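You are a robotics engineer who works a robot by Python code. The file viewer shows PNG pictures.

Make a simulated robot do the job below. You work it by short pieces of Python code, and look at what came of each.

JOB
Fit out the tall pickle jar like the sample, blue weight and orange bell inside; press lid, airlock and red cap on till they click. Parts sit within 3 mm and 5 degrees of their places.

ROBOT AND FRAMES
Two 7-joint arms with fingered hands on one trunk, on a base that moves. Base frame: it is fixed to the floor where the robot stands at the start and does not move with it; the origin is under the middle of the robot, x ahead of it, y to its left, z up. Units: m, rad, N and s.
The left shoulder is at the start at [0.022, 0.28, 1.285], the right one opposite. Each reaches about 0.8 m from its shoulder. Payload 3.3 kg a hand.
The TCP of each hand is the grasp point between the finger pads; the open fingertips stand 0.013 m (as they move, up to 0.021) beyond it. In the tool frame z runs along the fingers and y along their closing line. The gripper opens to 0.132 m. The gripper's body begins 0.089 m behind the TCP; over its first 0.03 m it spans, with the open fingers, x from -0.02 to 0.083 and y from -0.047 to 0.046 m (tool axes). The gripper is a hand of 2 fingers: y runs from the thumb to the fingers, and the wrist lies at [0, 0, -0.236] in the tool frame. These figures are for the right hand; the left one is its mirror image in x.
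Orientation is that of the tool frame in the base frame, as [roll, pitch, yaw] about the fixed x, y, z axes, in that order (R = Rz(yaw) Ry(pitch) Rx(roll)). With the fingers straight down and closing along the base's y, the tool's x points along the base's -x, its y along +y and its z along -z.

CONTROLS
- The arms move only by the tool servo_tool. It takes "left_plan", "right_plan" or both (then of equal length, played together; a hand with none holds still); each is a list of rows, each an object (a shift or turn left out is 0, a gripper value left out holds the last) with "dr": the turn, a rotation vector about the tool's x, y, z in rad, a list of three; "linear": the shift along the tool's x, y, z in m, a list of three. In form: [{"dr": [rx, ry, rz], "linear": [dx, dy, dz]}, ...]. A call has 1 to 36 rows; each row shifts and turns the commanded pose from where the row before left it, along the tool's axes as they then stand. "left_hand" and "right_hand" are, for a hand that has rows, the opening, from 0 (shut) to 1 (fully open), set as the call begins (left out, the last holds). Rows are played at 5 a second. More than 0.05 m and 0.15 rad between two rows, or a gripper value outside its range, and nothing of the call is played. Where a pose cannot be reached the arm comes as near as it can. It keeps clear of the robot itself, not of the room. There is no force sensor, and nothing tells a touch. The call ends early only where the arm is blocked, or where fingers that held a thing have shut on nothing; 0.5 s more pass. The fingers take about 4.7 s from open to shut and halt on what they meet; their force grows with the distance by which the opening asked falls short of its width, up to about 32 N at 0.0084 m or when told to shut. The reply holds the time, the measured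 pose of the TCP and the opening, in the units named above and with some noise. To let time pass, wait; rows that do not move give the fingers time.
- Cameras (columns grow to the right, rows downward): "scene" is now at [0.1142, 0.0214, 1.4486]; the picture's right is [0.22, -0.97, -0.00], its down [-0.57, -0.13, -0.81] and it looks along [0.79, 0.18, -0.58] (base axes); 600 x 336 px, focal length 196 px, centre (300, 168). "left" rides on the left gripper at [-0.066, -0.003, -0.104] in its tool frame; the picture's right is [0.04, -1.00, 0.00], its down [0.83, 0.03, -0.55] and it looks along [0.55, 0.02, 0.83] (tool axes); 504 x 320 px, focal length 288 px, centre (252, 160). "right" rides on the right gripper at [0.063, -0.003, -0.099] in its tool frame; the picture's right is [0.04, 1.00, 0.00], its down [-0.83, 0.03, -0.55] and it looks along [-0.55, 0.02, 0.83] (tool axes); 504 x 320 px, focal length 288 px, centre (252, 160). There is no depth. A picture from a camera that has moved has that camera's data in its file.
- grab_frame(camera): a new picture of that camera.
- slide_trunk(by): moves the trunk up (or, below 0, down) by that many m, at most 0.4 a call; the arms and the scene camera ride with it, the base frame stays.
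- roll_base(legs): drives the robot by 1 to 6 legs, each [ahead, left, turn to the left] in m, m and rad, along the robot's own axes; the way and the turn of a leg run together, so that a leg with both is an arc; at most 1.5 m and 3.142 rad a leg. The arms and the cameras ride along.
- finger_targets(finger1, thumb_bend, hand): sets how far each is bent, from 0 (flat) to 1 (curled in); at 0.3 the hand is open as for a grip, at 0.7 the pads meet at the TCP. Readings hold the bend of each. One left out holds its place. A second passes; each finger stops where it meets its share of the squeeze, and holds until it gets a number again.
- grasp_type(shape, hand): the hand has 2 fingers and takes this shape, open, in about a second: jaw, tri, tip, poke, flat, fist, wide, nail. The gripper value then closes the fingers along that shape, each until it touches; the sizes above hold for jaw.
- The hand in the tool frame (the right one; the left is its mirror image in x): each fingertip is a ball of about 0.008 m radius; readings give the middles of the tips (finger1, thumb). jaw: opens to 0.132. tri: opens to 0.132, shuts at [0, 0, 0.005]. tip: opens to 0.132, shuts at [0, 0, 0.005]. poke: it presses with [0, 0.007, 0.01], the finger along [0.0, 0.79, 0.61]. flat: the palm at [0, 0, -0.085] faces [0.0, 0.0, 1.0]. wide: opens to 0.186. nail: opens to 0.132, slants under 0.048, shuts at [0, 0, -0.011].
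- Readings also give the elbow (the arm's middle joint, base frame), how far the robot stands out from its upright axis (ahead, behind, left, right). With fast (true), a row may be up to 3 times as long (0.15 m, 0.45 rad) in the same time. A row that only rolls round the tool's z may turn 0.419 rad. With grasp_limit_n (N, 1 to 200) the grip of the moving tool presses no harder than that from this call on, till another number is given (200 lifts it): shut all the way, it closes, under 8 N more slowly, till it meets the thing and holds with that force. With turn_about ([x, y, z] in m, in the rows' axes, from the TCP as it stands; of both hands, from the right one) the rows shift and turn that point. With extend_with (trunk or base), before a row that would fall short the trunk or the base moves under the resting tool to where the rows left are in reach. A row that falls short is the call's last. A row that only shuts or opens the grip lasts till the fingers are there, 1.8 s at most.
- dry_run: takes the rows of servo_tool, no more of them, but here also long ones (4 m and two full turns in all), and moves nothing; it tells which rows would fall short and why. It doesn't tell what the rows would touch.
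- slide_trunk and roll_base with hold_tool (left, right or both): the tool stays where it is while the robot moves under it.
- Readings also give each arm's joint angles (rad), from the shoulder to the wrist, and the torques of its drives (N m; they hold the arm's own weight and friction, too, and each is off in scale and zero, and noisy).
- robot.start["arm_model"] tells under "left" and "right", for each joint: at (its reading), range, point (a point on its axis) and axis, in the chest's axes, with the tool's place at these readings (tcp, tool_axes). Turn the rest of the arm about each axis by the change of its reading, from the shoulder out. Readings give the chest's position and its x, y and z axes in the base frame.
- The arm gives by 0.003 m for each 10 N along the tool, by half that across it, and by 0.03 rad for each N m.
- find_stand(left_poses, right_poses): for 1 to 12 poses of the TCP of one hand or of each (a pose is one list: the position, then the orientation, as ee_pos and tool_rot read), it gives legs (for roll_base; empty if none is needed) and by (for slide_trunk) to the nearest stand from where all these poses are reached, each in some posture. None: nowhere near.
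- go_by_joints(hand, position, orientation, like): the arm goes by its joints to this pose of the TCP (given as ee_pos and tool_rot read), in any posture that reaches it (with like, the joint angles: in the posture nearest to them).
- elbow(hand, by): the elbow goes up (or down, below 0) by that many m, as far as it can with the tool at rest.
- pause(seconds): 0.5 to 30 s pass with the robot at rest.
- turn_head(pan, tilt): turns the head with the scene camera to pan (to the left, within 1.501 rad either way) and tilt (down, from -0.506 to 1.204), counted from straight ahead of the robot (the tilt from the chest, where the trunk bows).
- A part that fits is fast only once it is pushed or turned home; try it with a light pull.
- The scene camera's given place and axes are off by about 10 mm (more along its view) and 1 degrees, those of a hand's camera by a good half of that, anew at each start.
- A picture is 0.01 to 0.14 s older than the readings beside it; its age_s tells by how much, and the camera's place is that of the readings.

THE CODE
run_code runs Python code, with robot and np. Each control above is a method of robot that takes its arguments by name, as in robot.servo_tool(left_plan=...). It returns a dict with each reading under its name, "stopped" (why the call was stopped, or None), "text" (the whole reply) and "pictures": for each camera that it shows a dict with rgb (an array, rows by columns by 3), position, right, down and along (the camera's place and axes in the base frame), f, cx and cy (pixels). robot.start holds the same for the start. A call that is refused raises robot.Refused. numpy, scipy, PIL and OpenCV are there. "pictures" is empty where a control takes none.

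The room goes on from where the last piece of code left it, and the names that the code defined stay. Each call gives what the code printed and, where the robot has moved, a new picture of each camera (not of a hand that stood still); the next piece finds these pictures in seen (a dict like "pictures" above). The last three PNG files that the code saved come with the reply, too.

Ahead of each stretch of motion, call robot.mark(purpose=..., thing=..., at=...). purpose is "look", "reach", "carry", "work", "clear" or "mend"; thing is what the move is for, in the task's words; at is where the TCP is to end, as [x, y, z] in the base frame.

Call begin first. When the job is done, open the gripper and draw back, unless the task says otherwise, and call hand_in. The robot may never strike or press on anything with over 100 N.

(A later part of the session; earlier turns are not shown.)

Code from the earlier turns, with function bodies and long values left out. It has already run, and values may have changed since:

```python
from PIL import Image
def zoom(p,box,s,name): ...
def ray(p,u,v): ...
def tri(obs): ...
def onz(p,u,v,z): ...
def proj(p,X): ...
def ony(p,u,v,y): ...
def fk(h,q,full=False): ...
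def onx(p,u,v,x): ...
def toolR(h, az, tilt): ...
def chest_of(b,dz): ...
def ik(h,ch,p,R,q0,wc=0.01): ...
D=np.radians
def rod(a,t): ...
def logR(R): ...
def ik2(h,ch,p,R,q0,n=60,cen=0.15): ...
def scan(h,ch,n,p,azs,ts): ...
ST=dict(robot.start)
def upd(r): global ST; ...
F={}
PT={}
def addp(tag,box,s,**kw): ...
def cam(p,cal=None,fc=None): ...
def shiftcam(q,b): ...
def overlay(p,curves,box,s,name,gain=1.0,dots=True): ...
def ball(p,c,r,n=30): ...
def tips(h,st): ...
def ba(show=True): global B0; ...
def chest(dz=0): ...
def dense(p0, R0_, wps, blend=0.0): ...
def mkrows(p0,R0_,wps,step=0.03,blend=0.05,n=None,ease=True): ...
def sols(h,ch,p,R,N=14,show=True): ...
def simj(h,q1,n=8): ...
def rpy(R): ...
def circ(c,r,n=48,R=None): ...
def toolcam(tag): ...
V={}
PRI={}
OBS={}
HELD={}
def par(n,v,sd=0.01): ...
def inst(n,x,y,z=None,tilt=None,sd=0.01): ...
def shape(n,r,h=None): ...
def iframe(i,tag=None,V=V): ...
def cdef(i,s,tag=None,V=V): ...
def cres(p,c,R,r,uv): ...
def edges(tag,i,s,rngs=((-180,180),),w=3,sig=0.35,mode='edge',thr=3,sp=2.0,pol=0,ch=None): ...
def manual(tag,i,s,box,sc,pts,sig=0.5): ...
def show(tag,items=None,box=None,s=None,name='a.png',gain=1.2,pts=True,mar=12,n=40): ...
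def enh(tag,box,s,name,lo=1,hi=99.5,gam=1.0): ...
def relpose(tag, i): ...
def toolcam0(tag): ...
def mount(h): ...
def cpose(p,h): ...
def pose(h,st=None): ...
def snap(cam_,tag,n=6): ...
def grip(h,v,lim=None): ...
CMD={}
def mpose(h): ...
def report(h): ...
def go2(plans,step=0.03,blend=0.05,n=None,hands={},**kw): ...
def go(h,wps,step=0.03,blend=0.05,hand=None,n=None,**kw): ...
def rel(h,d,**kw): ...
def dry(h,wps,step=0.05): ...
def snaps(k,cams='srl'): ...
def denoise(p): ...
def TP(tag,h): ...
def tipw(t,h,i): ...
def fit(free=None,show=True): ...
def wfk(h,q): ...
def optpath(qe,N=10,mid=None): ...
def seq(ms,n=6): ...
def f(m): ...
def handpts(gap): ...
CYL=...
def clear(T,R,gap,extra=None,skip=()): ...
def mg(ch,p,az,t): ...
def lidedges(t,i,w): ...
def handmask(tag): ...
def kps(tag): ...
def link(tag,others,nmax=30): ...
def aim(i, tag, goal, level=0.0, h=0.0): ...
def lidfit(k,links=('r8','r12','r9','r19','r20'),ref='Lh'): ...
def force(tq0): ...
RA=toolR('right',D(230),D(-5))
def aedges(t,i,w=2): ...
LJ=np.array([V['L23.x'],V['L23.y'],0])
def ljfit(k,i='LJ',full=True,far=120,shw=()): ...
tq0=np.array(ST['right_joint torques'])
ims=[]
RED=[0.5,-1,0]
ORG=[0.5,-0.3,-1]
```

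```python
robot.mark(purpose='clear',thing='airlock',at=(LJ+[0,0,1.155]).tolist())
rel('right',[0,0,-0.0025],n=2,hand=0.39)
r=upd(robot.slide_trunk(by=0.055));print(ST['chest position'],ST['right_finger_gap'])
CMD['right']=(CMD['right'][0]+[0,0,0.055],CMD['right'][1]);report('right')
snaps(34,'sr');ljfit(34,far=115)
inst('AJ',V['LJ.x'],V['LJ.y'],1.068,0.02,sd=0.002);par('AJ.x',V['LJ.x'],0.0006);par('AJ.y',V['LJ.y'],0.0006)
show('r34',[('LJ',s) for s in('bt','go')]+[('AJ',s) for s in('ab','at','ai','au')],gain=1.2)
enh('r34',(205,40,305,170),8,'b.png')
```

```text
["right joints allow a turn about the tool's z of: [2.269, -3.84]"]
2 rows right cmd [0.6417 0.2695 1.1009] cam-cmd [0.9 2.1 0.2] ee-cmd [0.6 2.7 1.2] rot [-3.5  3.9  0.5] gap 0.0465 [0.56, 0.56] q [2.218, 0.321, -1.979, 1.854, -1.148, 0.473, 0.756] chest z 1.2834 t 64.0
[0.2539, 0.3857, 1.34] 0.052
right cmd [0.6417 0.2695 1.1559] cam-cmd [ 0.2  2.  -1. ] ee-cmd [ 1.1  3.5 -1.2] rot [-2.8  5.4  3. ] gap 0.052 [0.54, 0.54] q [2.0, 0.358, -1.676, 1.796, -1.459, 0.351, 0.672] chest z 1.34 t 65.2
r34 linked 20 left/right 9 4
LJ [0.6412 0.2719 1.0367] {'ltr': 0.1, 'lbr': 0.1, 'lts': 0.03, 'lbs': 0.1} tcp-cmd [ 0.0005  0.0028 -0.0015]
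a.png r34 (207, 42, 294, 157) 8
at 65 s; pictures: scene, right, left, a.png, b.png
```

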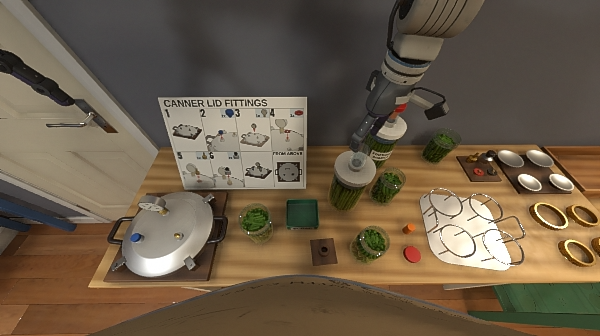

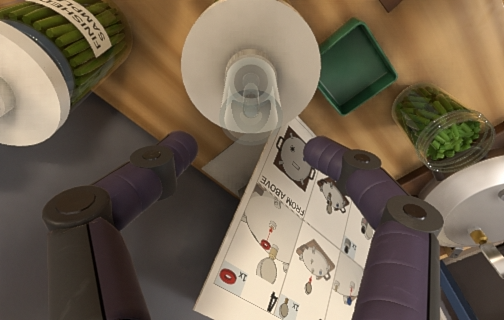

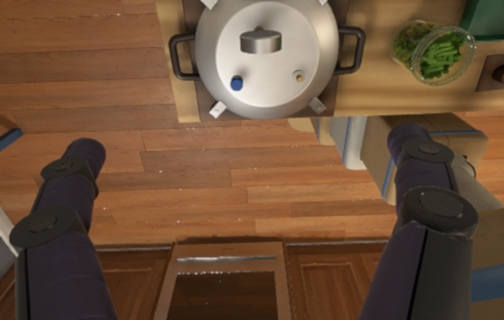

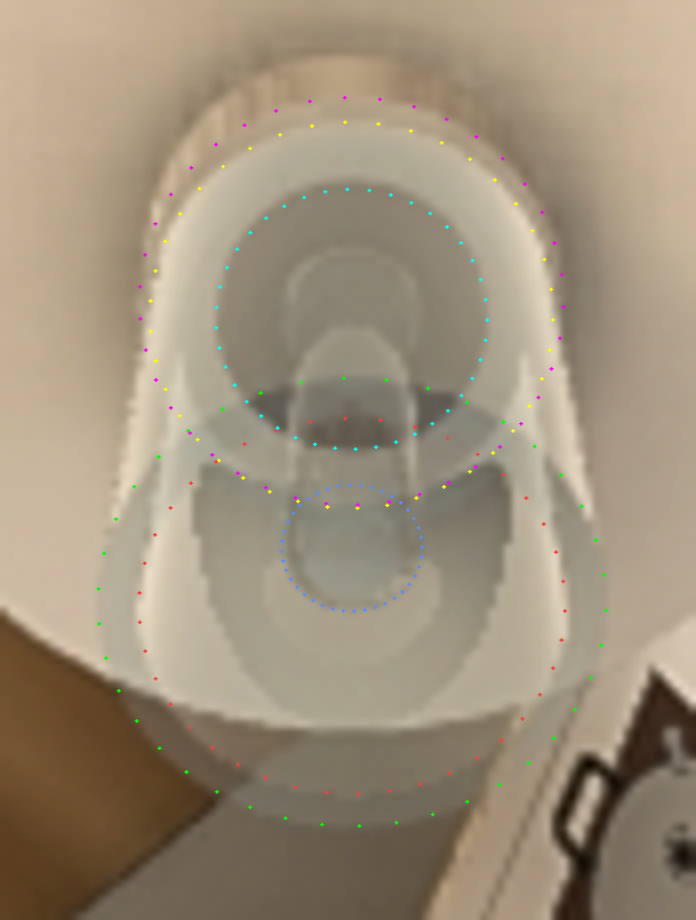

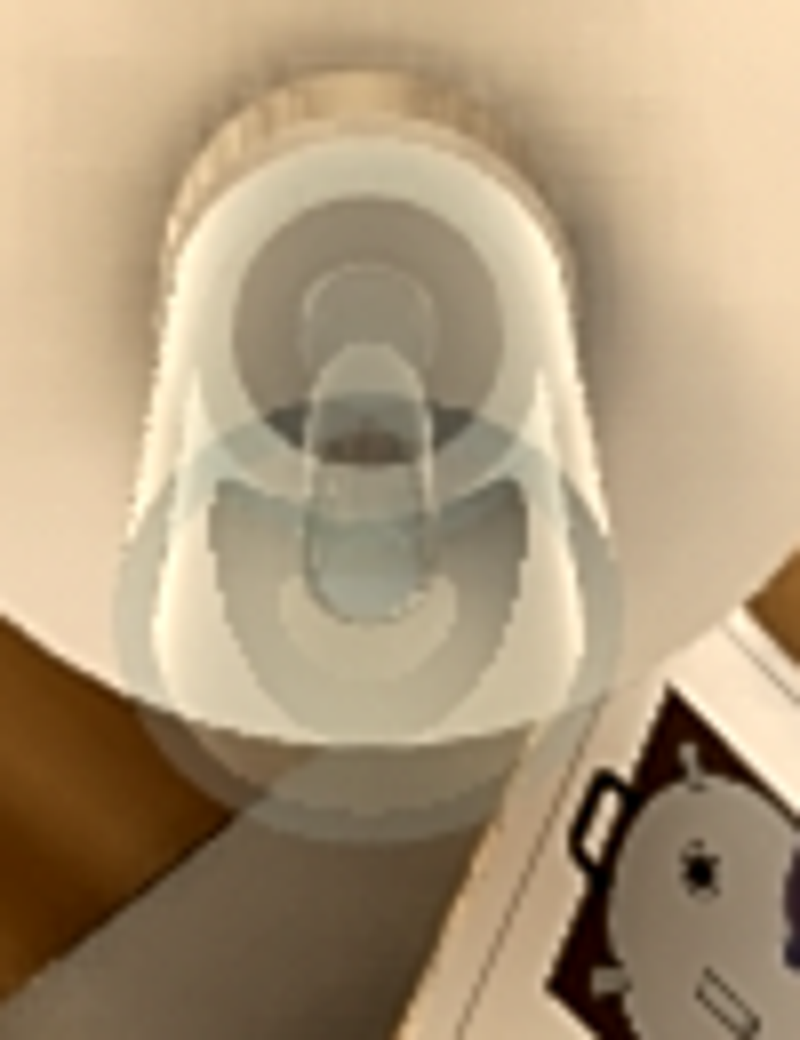

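```python
edges('r34','AJ','at',[(75,105),(-105,-75)],1.5,ch=[1,0,0],thr=0.7,pol=1);a=OBS['r34','AJ','at'][0]
edges('r34','AJ','at',[(120,195)],1.5,ch=[0,0,1],thr=0.7,pol=-1);OBS['r34','AJ','at']=(np.r_[a,OBS['r34','AJ','at'][0]],0.5)
edges('r34','AJ','ab',[(-50,50)],1.5,ch=[0,0,1],thr=0.7,pol=-1)
fit(['AJ.']);print(cdef('AJ','at')[0])
CYL['air']=(0.6413,0.2718,.018,1.121)
B=np.array([V['B.x'],V['B.y'],0]);off=np.array([0.0005,0.0025,0.0])
# rack outline for clearance
p=cam('s1');print('rack left handle',tri([(cam('s1'),150+945/4,60+566/4),(cam('r1'),1062/3,291/3)]),tri([(cam('s1'),150+957/4,60+655/4),(cam('r1'),1120/3,152/3)]))
T=CMD['right'][0]
wp=[(T+[-0.05,-0.07,-0.005],RA),(B+[0.005,0.01,1.06],RA),(B+[0,0,0.935]-off,RA)]
print([clear(T_,R_,0.052) for T_,R_ in mkrows(*CMD['right'],wp,0.035)[1]])
dry('right',wp+[(B+[0,0,0.893],RA)],0.03)
```

```text
AJ.x 0.6410(0.1); AJ.y 0.2716(0.1); AJ.z 1.0688(0.5); AJ.a 0.0015(5.0); AJ.b -0.0012(4.4)
res r34/AJ/at:0.09 r34/AJ/ab:0.07
[0.6409 0.2716 1.121 ]
rack left handle (array([0.6076, 0.0203, 0.9237]), [0.0003, 0.0003]) (array([0.5488, 0.0237, 0.9233]), [0.0026, 0.0026])
[{'air': 0.026}, {'air': 0.034}, {}, {}, {}, {}, {}, {}, {}, {}, {}, {}]
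14 every row is in reach
right fingertips at the last pose, as now bent (base frame): [[0.526, 0.106, 0.888], [0.578, 0.062, 0.889]]
at 65 s; pictures: scene
```

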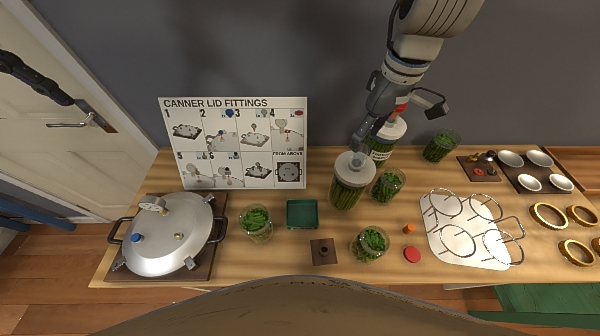

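```python
RB=toolR('right',D(248),D(-5))
wp=[(T+[-0.05,-0.07,-0.005],toolR('right',D(236),D(-5))),(B+[0.005,0.01,1.06],RB),(B+[0,0,0.932]-off,RB)]
dry('right',wp+[(B+[0,0,0.893],RB)],0.03)
robot.mark(purpose='reach',thing='orange bell',at=(B+[0,0,0.894]).tolist())
go('right',wp,step=0.035,hand=0.32)
snaps(35,'sr')
show('r35',[('B','et'),('B','eb'),('C','ct'),('C','cb')],box=(0,0,504,320),s=3)
```

```text
14 every row is in reach
right fingertips at the last pose, as now bent (base frame): [[0.52, 0.097, 0.888], [0.583, 0.071, 0.889]]
["right joints allow a turn about the tool's z of: [2.967, -2.967]"]
13 rows right cmd [0.5503 0.079  0.932 ] cam-cmd [0.9 2.  0.2] ee-cmd [ 1.5  3.2 -1.2] rot [-0.9  1.4  4.2] gap 0.0419 [0.57, 0.57] q [1.609, 1.033, -2.15, 2.183, -1.005, -0.29, -0.045] chest z 1.34 t 68.8
a.png r35 (0, 0, 504, 320) 3
at 69 s; pictures: scene, right, a.png
```

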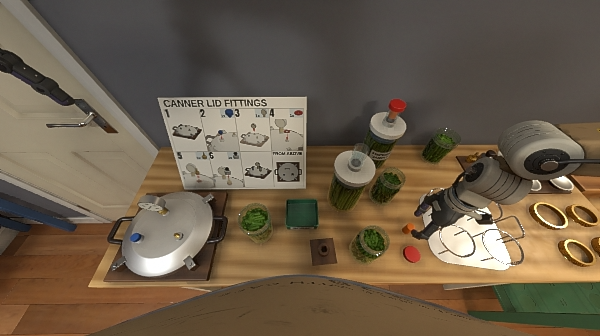

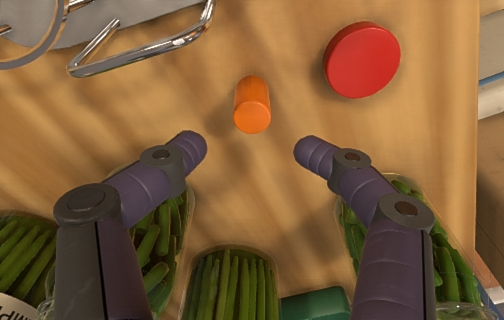

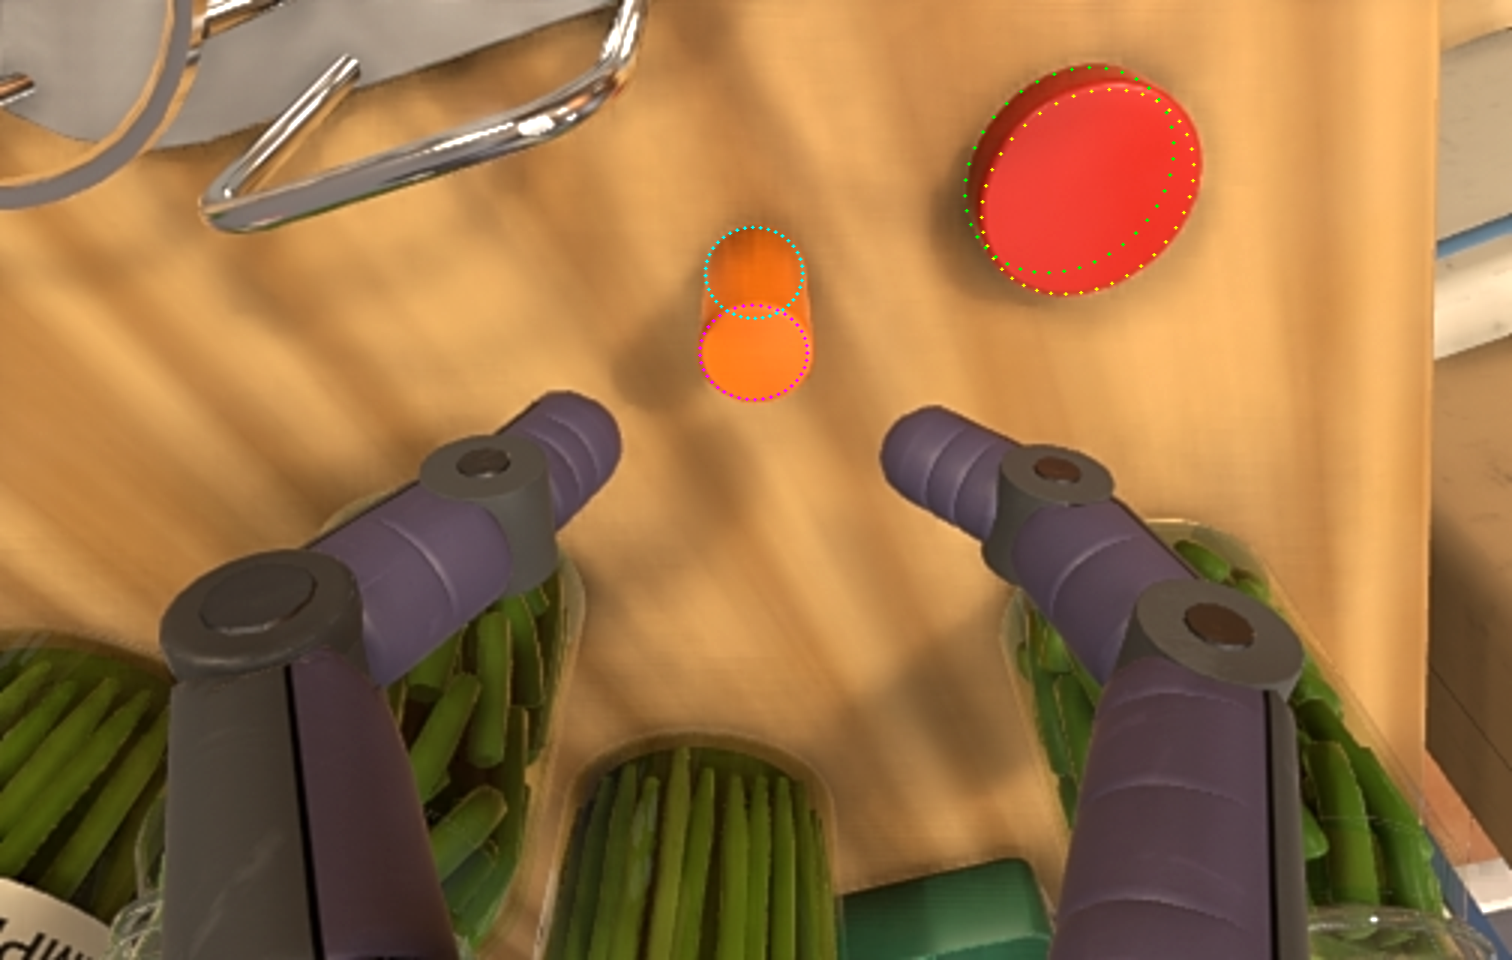

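```python
for w in(3,1.5):
    edges('r35','B','et',[(85,275)],w,ch=ORG,sp=1.5,pol=-1);edges('r35','B','eb',[(-75,75)],w,ch=ORG,sp=1.5,pol=-1)
    edges('r35','C','ct',[(75,285)],w,ch=RED,pol=-1);edges('r35','C','cb',[(-60,60)],w,ch=RED,pol=-1)
    fit(show=['B.','C.','e','c','zt','SC','SB','AJ','LJ'] if w<2 else False)
T0,R0t=TP('r35','right');print('off',T0-CMD['right'][0])
c=cdef('B','et')[0]-[0,0,0.0055];TG=c-R0t@[0,-0.0003,0.0045];print(TG-T0)
go('right',[(CMD['right'][0]+TG-T0,RB)],step=0.013,hand=0.27)
snaps(36,'r')
p=cam('r36');T,R=TP('r36','right')
overlay(p,[circ(cdef('B',s)[0],V[s+'.r']) for s in('et','eb')]+[ball(p,T+R@c_,0.008) for c_ in ST['right_fingertips']],(170,80,340,200),7,'a.png',1.1)
```

```text
scene [ 0.0034  0.0135  0.0058 -0.0072  0.0091  0.0127] [0.0006 0.0006 0.0005 0.0011 0.001  0.0008]
right [ 0.0018 -0.0012 -0.0186  0.0081  0.001   0.001 ] [0.0003 0.0003 0.0004 0.0008 0.0008 0.0007]
left [ 0.003   0.0018 -0.0048  0.0035  0.0043  0.0082] [0.0007 0.0007 0.0008 0.0028 0.0025 0.0022]
scene [ 0.0034  0.0134  0.0058 -0.0075  0.0091  0.0127] [0.0006 0.0006 0.0005 0.0011 0.001  0.0008]
right [ 0.0018 -0.0011 -0.0186  0.0083  0.0011  0.0011] [0.0003 0.0003 0.0004 0.0008 0.0008 0.0007]
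left [ 0.003   0.0018 -0.0048  0.0034  0.0043  0.0081] [0.0007 0.0007 0.0008 0.0028 0.0025 0.0022]
zt 0.8598(0.5); LJ.x 0.6412(0.3); LJ.y 0.2718(0.2); LJ.z 1.0366(0.5); B.x 0.5503(0.3); B.y 0.0813(0.3); et.r 0.0110(0.1); et.h 0.0354(0.3); eb.r 0.0106(0.1); C.x 0.4819(0.3); C.y 0.0827(0.3); ct.r 0.0207(0.1); ct.h 0.0126(0.1); cb.r 0.0211(0.1); SC.x 0.8101(0.3); SC.y 0.1564(0.2); SC.z 1.1112(0.5); SB.x 0.8097(0.3); SB.y 0.1567(0.2); SB.z 1.0792(0.5); AJ.x 0.6411(0.3); AJ.y 0.2717(0.3); AJ.z 1.0685(0.9); AJ.a 0.0017(5.5); AJ.b -0.0012(4.8)
res r3/W/wb:0.38 s1/W/wb:0.51 s0/J/jr:0.45 r4/W/wb:0.47 r4/W/wk:0.48 r7/Wh/wk:0.59 r9/J/ji:0.47 r12/W2/wk:0.56 l1/A/at:0.42 r13/A/au:0.37 s19/B/et:0.45 s0/SC/cb:0.43 r13/SC/ct:0.47
off [ 0.0014  0.0032 -0.0019]
[-0.0018 -0.0011 -0.036 ]
["right joints allow a turn about the tool's z of: [3.142, -2.967]"]
3 rows right cmd [0.5485 0.0779 0.896 ] cam-cmd [-0.3  1.9 -0.5] ee-cmd [0.3 2.6 0.1] rot [-0.9  2.   4.4] gap 0.0331 [0.59, 0.6] q [1.491, 1.007, -2.166, 2.098, -0.902, -0.347, -0.131] chest z 1.34 t 69.9
at 70 s; pictures: scene, right, a.png
```

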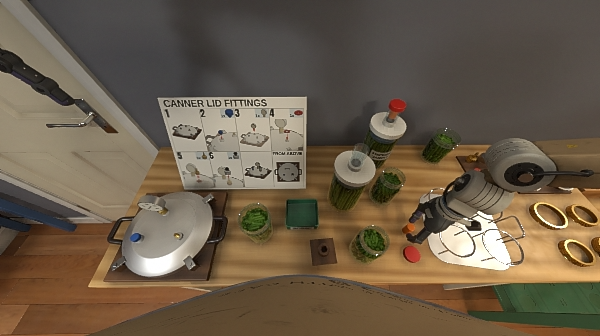

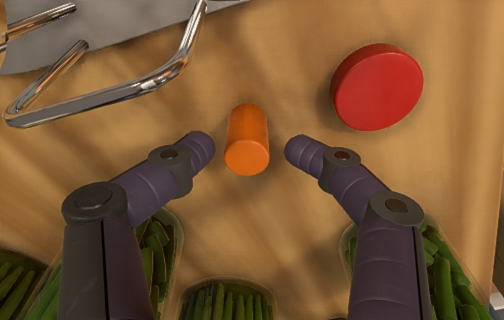

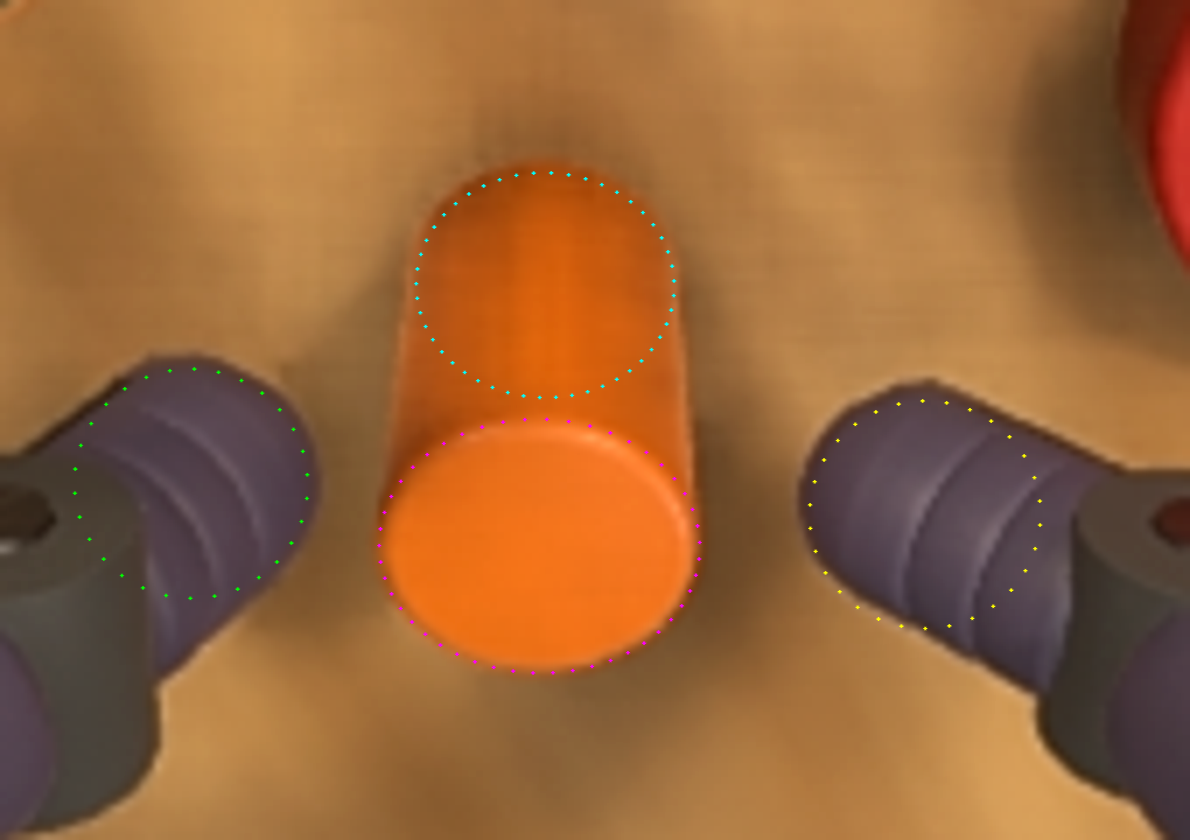

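```python
import io,contextlib
def qfit(**k):
    with contextlib.redirect_stdout(io.StringIO()): fit(show=False)
def bedges(t,i,w,far=(85,275)):
    edges(t,i,'et',[far],w,ch=ORG,sp=1.5,pol=-1);edges(t,i,'eb',[(-75,75)],w,ch=[0.6,-1,-0.4],sp=1.5,pol=-1,thr=2)
for w in(3,1.5):
    bedges('r36','B',w);bedges('r35','B',w)
    edges('r36','C','ct',[(75,285)],w,ch=RED,pol=-1);edges('r36','C','cb',[(-60,60)],w,ch=RED,pol=-1);qfit()
T0,R0t=TP('r36','right');c=cdef('B','et')[0]-[0,0,0.0055];e=R0t.T@(c-T0)-[0,-0.0003,0.0045];print('in tool',e)
rel('right',R0t@e,n=1)
grip('right',0.0,6)
if ST['right_finger_gap']>0.0235: grip('right',0.0)
snaps(37,'r')
robot.mark(purpose='carry',thing='orange bell',at=(LJ+[0,0,1.135]).tolist())
rel('right',[0.002,0.004,0.045],step=0.016)
snaps(38,'sr');print(ST['right_fingertips'])
T,R=TP('r38','right');HELD['Bh']=('right',T,R);c=T+R@[0,0,0.0045];inst('Bh',c[0],c[1],c[2]-0.030,0.05)
for w in(4,2):
    bedges('r38','Bh',w,(105,255));fit(['Bh.'],w==2)
print(iframe('Bh','r38')[0]-T)
show('r38',box=(170,80,340,200),s=7,gain=1.1)
```

```text
in tool [-0.0005 -0.0012  0.0015]
["right joints allow a turn about the tool's z of: [3.142, -2.967]"]
1 rows right cmd [0.5499 0.078  0.8946] cam-cmd [0.2 2.2 0.5] ee-cmd [0.5 2.6 1.1] rot [0.4 2.  4.3] gap 0.0344 [0.59, 0.59] q [1.489, 1.004, -2.164, 2.089, -0.901, -0.344, -0.131] chest z 1.34 t 70.5
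grip 0.0177 [0.65, 0.64] [[0.0003, 0.0159, 0.0056], [0.0002, -0.0181, 0.0059]] 71.9
["right joints allow a turn about the tool's z of: [2.967, -2.967]"]
3 rows right cmd [0.5519 0.082  0.9396] cam-cmd [-0.5  0.8  0.8] ee-cmd [-1.1  1.4  1.5] rot [-0.1 -0.9  3.2] gap 0.0167 [0.65, 0.65] q [1.614, 1.038, -2.115, 2.208, -1.045, -0.279, -0.017] chest z 1.34 t 72.9
[[0.0003, 0.0159, 0.0056], [-0.0004, -0.0174, 0.0048]]
Bh.x 0.5513(0.3); Bh.y 0.0835(0.8); Bh.z 0.9047(2.2); Bh.a -0.0371(40.2); Bh.b 0.0024(15.1)
res r38/Bh/et:0.17 r38/Bh/eb:0.07
[ 0.0002  0.0003 -0.036 ]
a.png r38 (170, 80, 340, 200) 7
at 73 s; pictures: scene, right, a.png
```

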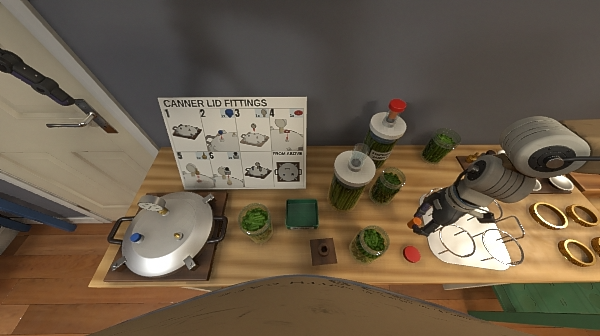

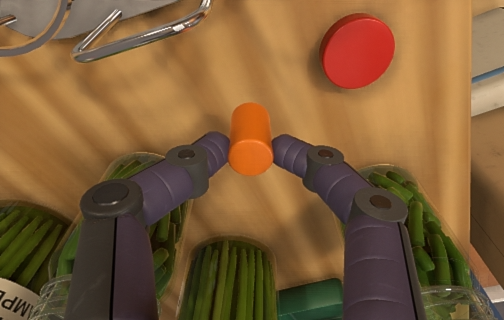

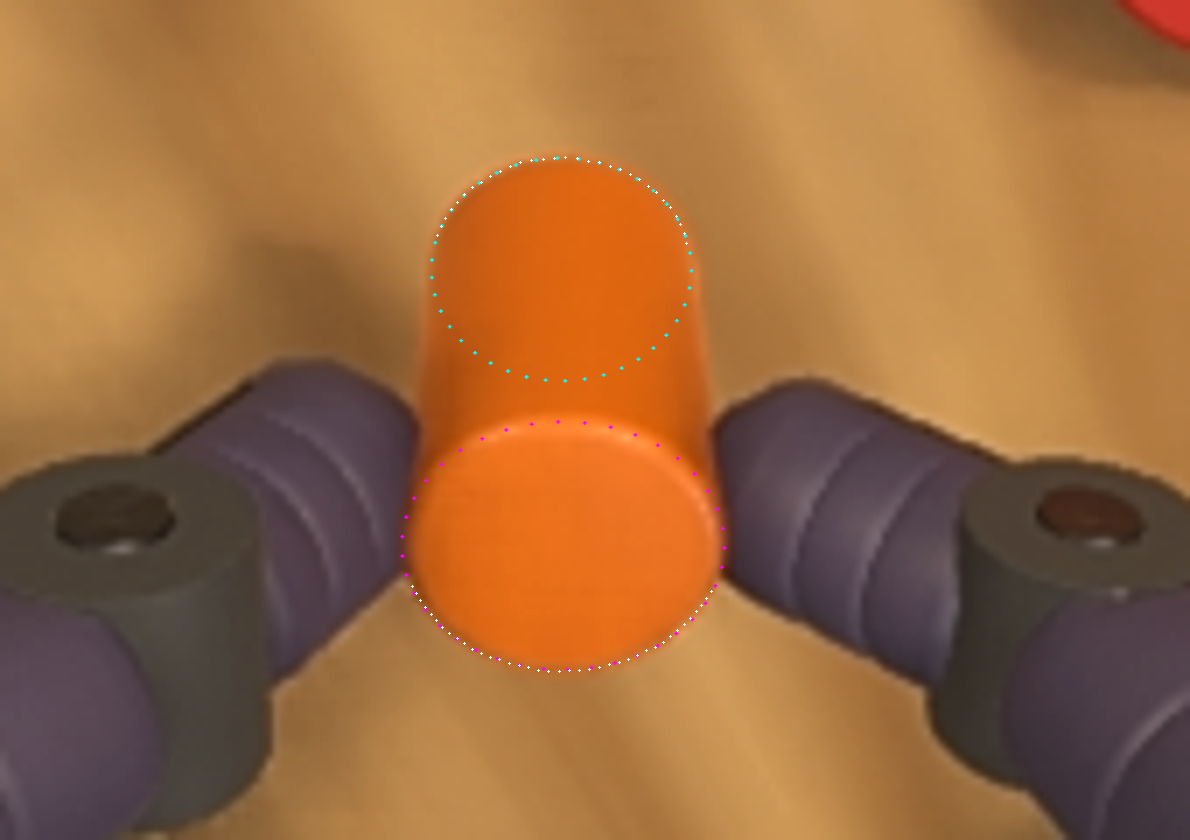

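```python
RP=toolR('right',D(220),D(-5));AT=cdef('AJ','at')[0]
Tn=np.array([AT[0],AT[1],1.168])-off
wp=[(np.array([0.565,0.115,1.13]),toolR('right',D(238),D(-5))),(Tn+[-0.012,-0.025,0.012],RP),(Tn,RP)]
print([min(clear(T_,R_,0.02,np.array([[*(T_+[0,0,-.028]),.012]])).values(),default=1) for T_,R_ in mkrows(*CMD['right'],wp,0.02)[1]])
dry('right',wp+[(Tn-[0,0,.035],RP)],0.03)
go('right',wp,step=0.033)
snaps(39,'sr');ljfit(39,far=115)
show('r39',[('AJ',s) for s in('at','ai','au')]+[('Bh','eb'),('Bh','et')],box=(190,50,320,190),s=7,gain=1.1)
show('s39',[('AJ',s) for s in('at','au')]+[('Bh','eb'),('Bh','et')],name='b.png')
```

```text
[1, 1, 1, 1, 1, 1, 1, 1, 1, 1, 1, 1, 1, 1, 1, 1, 0.035, 0.024, 0.016, 0.01, 0.007]
14 every row is in reach
right fingertips at the last pose, as now bent (base frame): [[0.631, 0.285, 1.128], [0.652, 0.259, 1.128]]
["right joints allow a turn about the tool's z of: [2.094, -4.014]"]
14 rows right cmd [0.6406 0.2691 1.168 ] cam-cmd [ 1.   3.1 -0. ] ee-cmd [1.1 3.5 0.1] rot [-5.2 -2.1  3.9] gap 0.0168 [0.65, 0.65] q [2.203, 0.323, -1.913, 1.843, -1.229, 0.464, 0.916] chest z 1.3401 t 76.9
r39 linked 20 left/right 10 5
LJ [0.6413 0.2718 1.0365] {'ltr': 0.13, 'lbr': 0.34, 'lts': 0.06, 'lbs': 0.09} tcp-cmd [ 0.0006  0.003  -0.0003]
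a.png r39 (190, 50, 320, 190) 7
b.png s39 (342, 117, 385, 166) 14
at 77 s; pictures: scene, right, a.png, b.png
```

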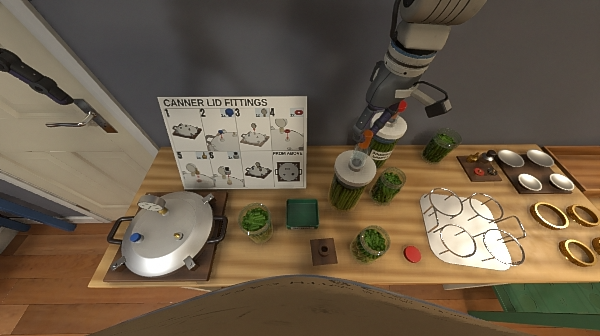

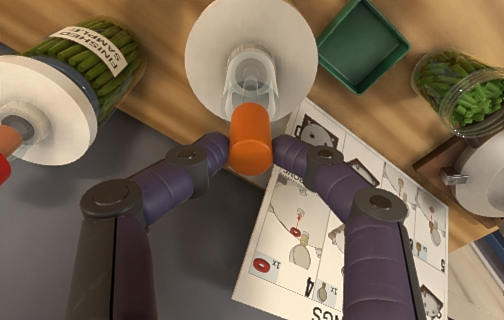

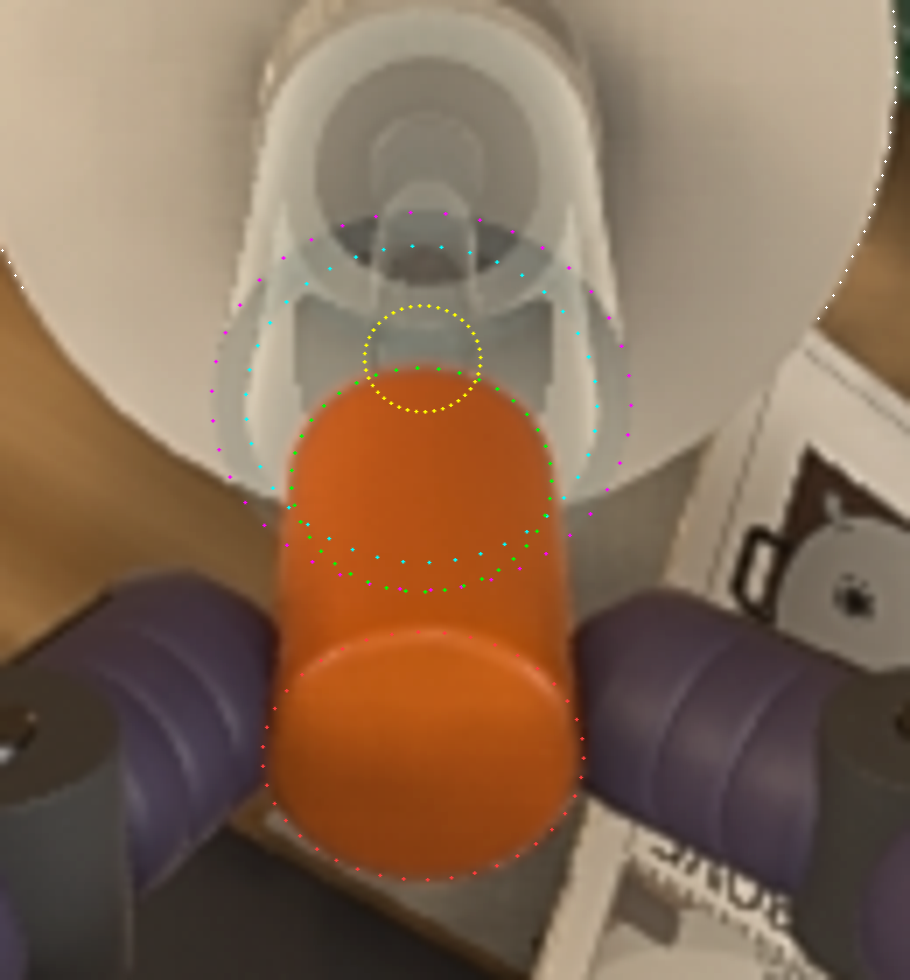

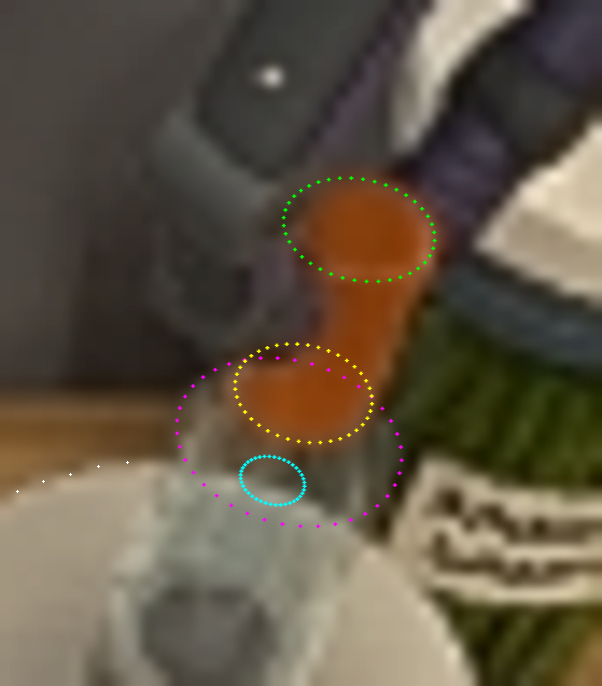

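```python
OBS.pop(('r39','LJ','lb'),None)
edges('s39','Bh','eb',[(-80,85)],1.5,ch=ORG,sp=0.8,pol=-1);edges('s39','Bh','et',[(85,200)],1.5,ch=ORG,sp=0.8,pol=-1)
edges('r39','Bh','eb',[(-75,75)],1.5,ch=ORG,sp=1.5,pol=-1);edges('r39','Bh','et',[(85,275)],1.5,ch=ORG,sp=1.5,pol=-1)
edges('r39','AJ','at',[(75,105),(-100,-75)],1.5,ch=[1,0,0],thr=0.7,pol=1)
PRI['Bh.a']=PRI['Bh.b']=(0,0.025)
fit(show=['Bh','AJ','LJ'])
c,R=iframe('Bh','r39');AU=cdef('AJ','au')[0];print('bell bottom rel tube top',c-AU,R[:,2],c-TP('r39','right')[0])
Tn,Rn=aim('Bh','r39',AU+[0,0,0.03],0.5,0.017);dz=TP('r39','right')[0][2]-CMD['right'][0][2]
tq0=np.array(ST['right_joint torques'])
go('right',[(np.r_[Tn[:2],1.160-dz],Rn),(np.r_[Tn[:2],1.1352-dz],Rn)],step=0.007,blend=0.002)
force(tq0)
snaps(40,'sr');ljfit(40,far=105)
c,R=iframe('Bh','r40');print('bell mid rel tube top',c+0.017*R[:,2]-cdef('AJ','au')[0],R[:,2])
show('r40',[('AJ',s) for s in('at','ai')]+[('Bh','eb'),('Bh','et')],box=(190,70,320,190),s=7,gain=1.1)
show('s40',[('AJ',s) for s in('at',)]+[('Bh','eb'),('Bh','et')],name='b.png')
```

```text
scene [ 0.0035  0.0135  0.0057 -0.0071  0.0089  0.0126] [0.0005 0.0006 0.0005 0.001  0.0009 0.0008]
right [ 0.0017 -0.0011 -0.0185  0.0086  0.0012  0.001 ] [0.0002 0.0003 0.0004 0.0008 0.0007 0.0007]
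left [ 0.003   0.0018 -0.0048  0.0034  0.0044  0.0078] [0.0007 0.0007 0.0008 0.0028 0.0025 0.0022]
LJ.x 0.6413(0.3); LJ.y 0.2719(0.2); LJ.z 1.0365(0.5); AJ.x 0.6412(0.3); AJ.y 0.2717(0.3); AJ.z 1.0684(0.8); AJ.a 0.0012(4.1); AJ.b -0.0002(4.1); Bh.x 0.5516(0.2); Bh.y 0.0840(0.3); Bh.z 0.9033(0.6); Bh.a -0.0591(8.2); Bh.b 0.0117(4.1)
res r3/W/wb:0.38 s1/W/wb:0.52 s0/J/jr:0.46 r4/W/wb:0.47 r4/W/wk:0.47 r7/Wh/wk:0.59 r9/J/ji:0.47 r12/W2/wk:0.53 l1/A/at:0.43 r13/A/au:0.36 s19/B/et:0.45 s0/SC/cb:0.43 r13/SC/ct:0.50 s39/Bh/eb:0.47 r39/Bh/et:0.36
bell bottom rel tube top [0.0011 0.001  0.0198] [0.0379 0.0509 0.998 ] [ 0.0008  0.0004 -0.0374]
["right joints allow a turn about the tool's z of: [2.094, -4.014]"]
7 rows right cmd [0.6384 0.2667 1.1354] cam-cmd [0.3 2.1 0.3] ee-cmd [-0.   3.  -0.2] rot [-2.7  2.3  1.9] gap 0.0168 [0.65, 0.65] q [2.129, 0.368, -1.92, 1.929, -1.182, 0.342, 0.962] chest z 1.3402 t 78.7
force by hand ~ [-0.6 -0.1 -2.8] dtau [-1.14 -0.13 -0.36  1.18 -0.09  0.11  0.03]
r40 linked 20 left/right 8 7
LJ [0.6413 0.2719 1.0365] {'ltr': 0.06, 'lbr': 0.09, 'lts': 0.09, 'lbs': 0.09} tcp-cmd [0.0002 0.0025 0.0005]
bell mid rel tube top [-0.0007 -0.0006  0.005 ] [0.0216 0.0245 0.9995]
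a.png r40 (190, 70, 320, 190) 7
b.png s40 (342, 129, 382, 170) 14
at 79 s; pictures: scene, right, a.png, b.png
```

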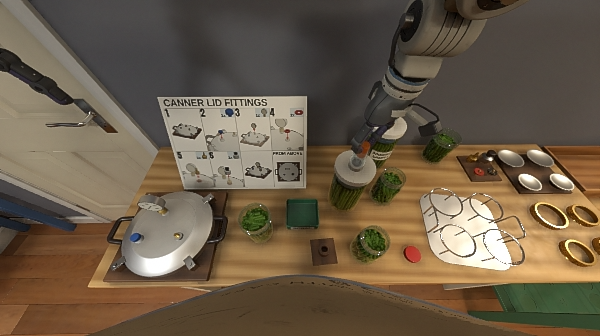

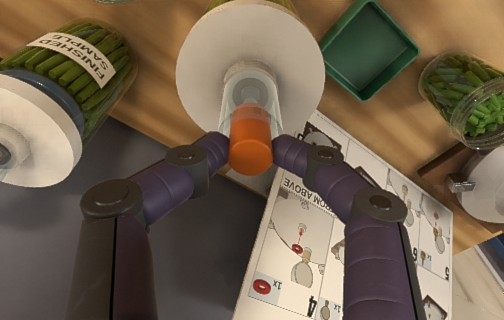

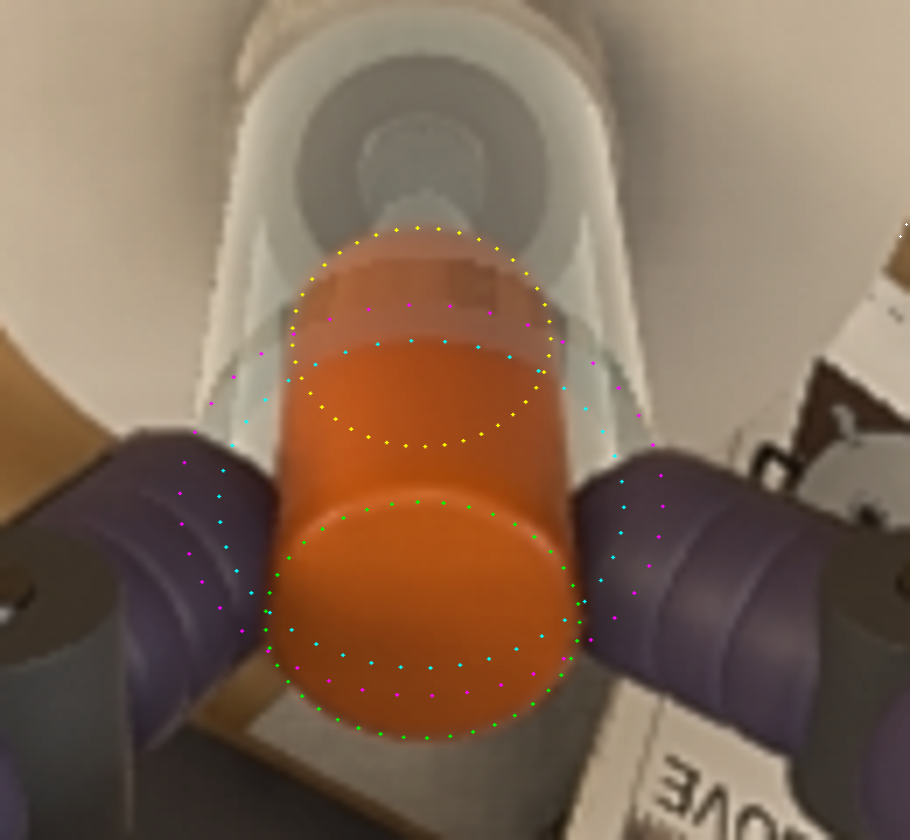

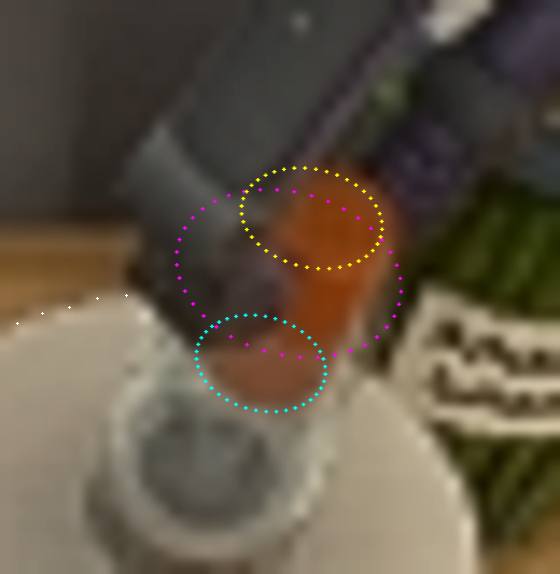

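```python
rel('right',[0.0012,0.0011,0],n=1)
snaps(41,'sr');ljfit(41,far=105)
c,R=iframe('Bh','r41');print('bell bottom rel tube top',c-cdef('AJ','au')[0],TP('r41','right')[0])
```

```text
["right joints allow a turn about the tool's z of: [2.094, -4.014]"]
1 rows right cmd [0.6396 0.2678 1.1354] cam-cmd [-0.7  2.6  0. ] ee-cmd [-0.7  2.3 -0.3] rot [-2.4  3.7  2.3] gap 0.0168 [0.65, 0.65] q [2.128, 0.365, -1.92, 1.92, -1.183, 0.346, 0.956] chest z 1.3396 t 79.1
r41 linked 20 left/right 9 7
LJ [0.6414 0.2719 1.0365] {'ltr': 0.1, 'lbr': 0.09, 'lts': 0.1, 'lbs': 0.1} tcp-cmd [-0.0011  0.002   0.0003]
bell bottom rel tube top [-0.0012 -0.0004 -0.0121] [0.6385 0.2698 1.1357]
at 79 s; pictures: scene
```

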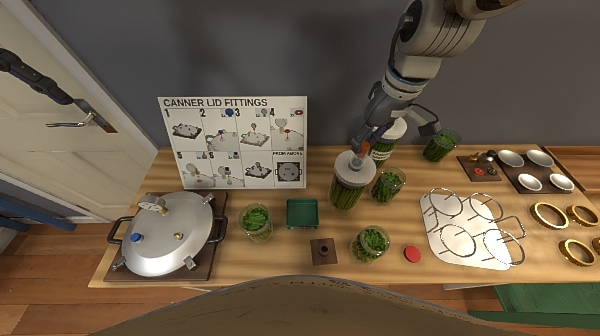

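```python
rel('right',[0.0013,0.0006,0.0003],n=1);force(tq0)
snaps(42,'sr');ljfit(42,far=105)
c,R=iframe('Bh','r42');print('bell bottom rel tube top',c-cdef('AJ','au')[0],TP('r42','right')[0])
show('s42',[('AJ',s) for s in('at',)]+[('Bh','eb'),('Bh','et')],name='b.png')
```

```text
["right joints allow a turn about the tool's z of: [2.094, -4.014]"]
1 rows right cmd [0.6409 0.2684 1.1357] cam-cmd [ 1.   2.4 -1. ] ee-cmd [ 0.8  2.4 -1.4] rot [-4.4  2.7  1.8] gap 0.0167 [0.65, 0.65] q [2.126, 0.361, -1.923, 1.908, -1.183, 0.347, 0.949] chest z 1.3388 t 79.6
force by hand ~ [0.  0.1 1.3] dtau [ 0.82 -0.04  0.61  0.8   0.04 -0.17  0.07]
r42 linked 20 left/right 7 9
LJ [0.6414 0.2719 1.0365] {'ltr': 0.1, 'lbr': 0.1, 'lts': 0.01, 'lbs': 0.1} tcp-cmd [ 0.0002  0.0021 -0.0003]
bell bottom rel tube top [ 0.0013  0.0002 -0.0124] [0.6411 0.2705 1.1354]
b.png s42 (342, 128, 382, 169) 14
at 80 s; pictures: scene, b.png
```

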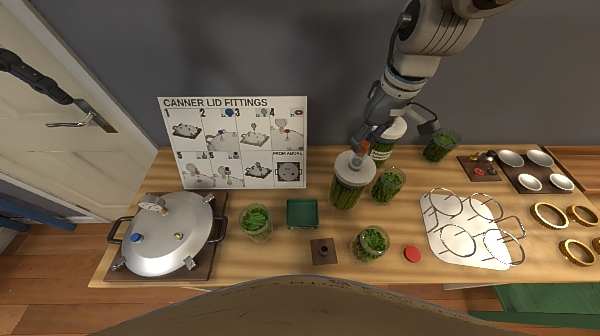

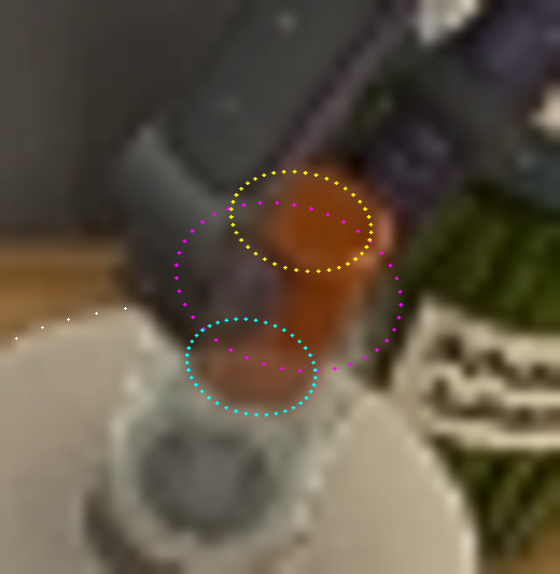

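```python
robot.mark(purpose='clear',thing='orange bell',at=(LJ+[0,0,1.155]).tolist())
grip('right',0.25)
snaps(43,'sr');ljfit(43,far=105)
inst('BJ',V['AJ.x'],V['AJ.y'],1.0785,0.03,sd=0.002)
show('r43',[('AJ',s) for s in('at','ai')]+[('BJ','eb'),('BJ','et')],box=(200,70,310,180),s=8,gain=1.2)
show('s43',[('AJ',s) for s in('at',)]+[('BJ','eb'),('BJ','et')],name='b.png')
```

```text
grip 0.0335 [0.6, 0.6] [[-0.0005, 0.0248, 0.0044], [-0.0002, -0.0255, 0.0053]] 80.9
r43 linked 20 left/right 7 8
LJ [0.6414 0.2719 1.0365] {'ltr': 0.07, 'lbr': 0.07, 'lts': 0.09, 'lbs': 0.11} tcp-cmd [ 0.0004  0.0021 -0.0004]
a.png r43 (200, 70, 310, 180) 8
b.png s43 (341, 130, 382, 175) 14
at 81 s; pictures: scene, right, a.png, b.png
```

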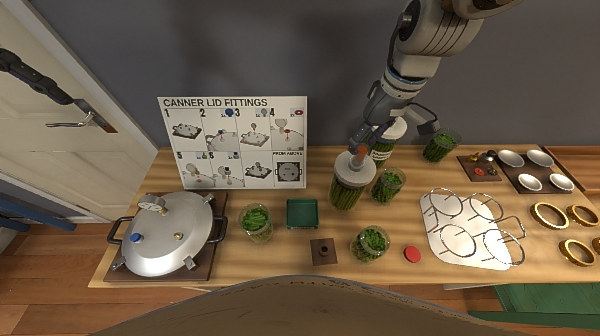

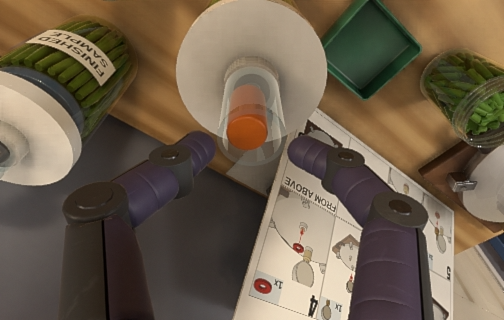

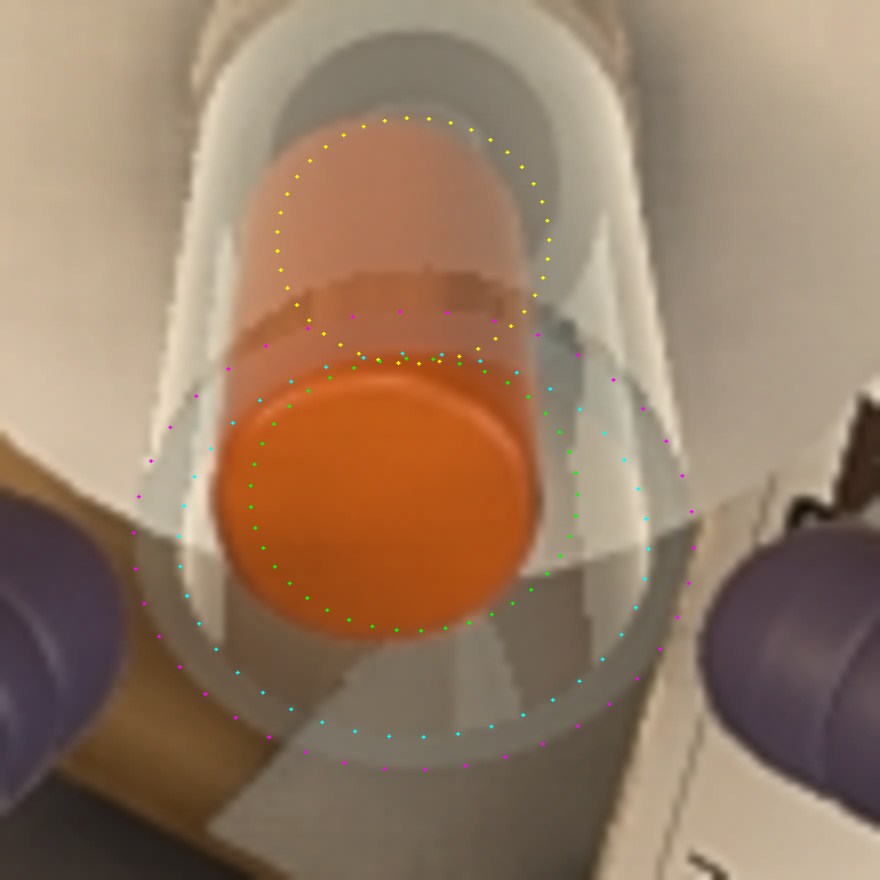

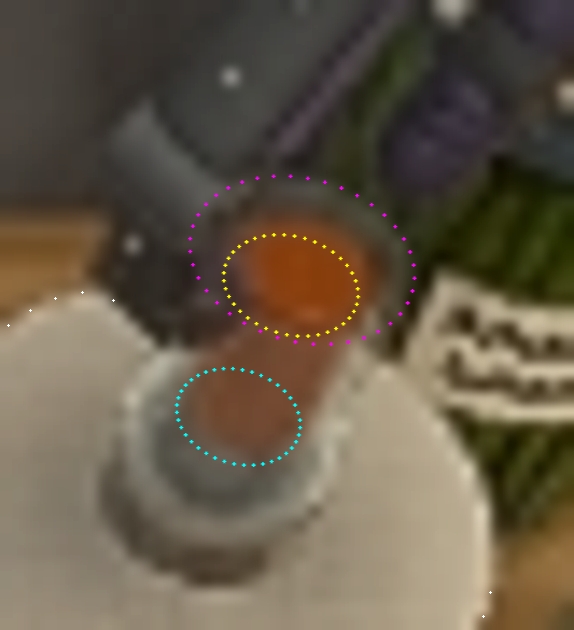

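```python
y=CMD['right'][1][:,1];V['BJ.x']-=0.0024*y[0];V['BJ.y']-=0.0024*y[1]
PRI['BJ.x']=(V['BJ.x'],0.005);PRI['BJ.y']=(V['BJ.y'],0.005);PRI['BJ.a']=PRI['BJ.b']=(0,0.01)
for w in(2.5,1.5):
    edges('r43','BJ','et',[(85,275)],w,ch=[1,-.5,-.5],sp=1.5,pol=-1);edges('r43','BJ','eb',[(-75,75)],w,ch=[1,-.5,-.5],sp=1.5,pol=-1)
    edges('s43','BJ','et',[(85,200)],1.5,ch=[1,-.5,-.5],sp=.8,pol=-1);edges('s43','BJ','eb',[(-80,80)],1.5,ch=[1,-.5,-.5],sp=.8,pol=-1)
    fit(['BJ.'],w<2)
for s in('eb','et'):d=cdef('BJ',s)[0]-iframe('AJ')[0];print(s,d,np.hypot(*d[:2]),'rel jar',np.hypot(*(cdef('BJ',s)[0]-iframe('J')[0])[:2]))
print('bell over lid: mine',V['BJ.z']-V['LJ.z'],'sample',V['SB.z']-V['SL.z'])
show('r43',[('AJ',s) for s in('at','ai')]+[('BJ','eb'),('BJ','et')],box=(200,70,310,180),s=8,gain=1.2)
```

```text
BJ.x 0.6425(0.1); BJ.y 0.2696(0.1); BJ.z 1.0796(0.3); BJ.a -0.0090(4.4); BJ.b 0.0105(4.8)
res r43/BJ/et:0.28 r43/BJ/eb:0.09 s43/BJ/et:0.10 s43/BJ/eb:0.09
eb [ 0.0012 -0.0021  0.0112] 0.0024663436978737217 rel jar 0.0022970260806100197
et [ 0.0016 -0.0018  0.0467] 0.0024271702281064155 rel jar 0.0023212231549574595
bell over lid: mine 0.043104752188947826 sample 0.04150361248909462
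a.png r43 (200, 70, 310, 180) 8
at 81 s; pictures: a.png
```

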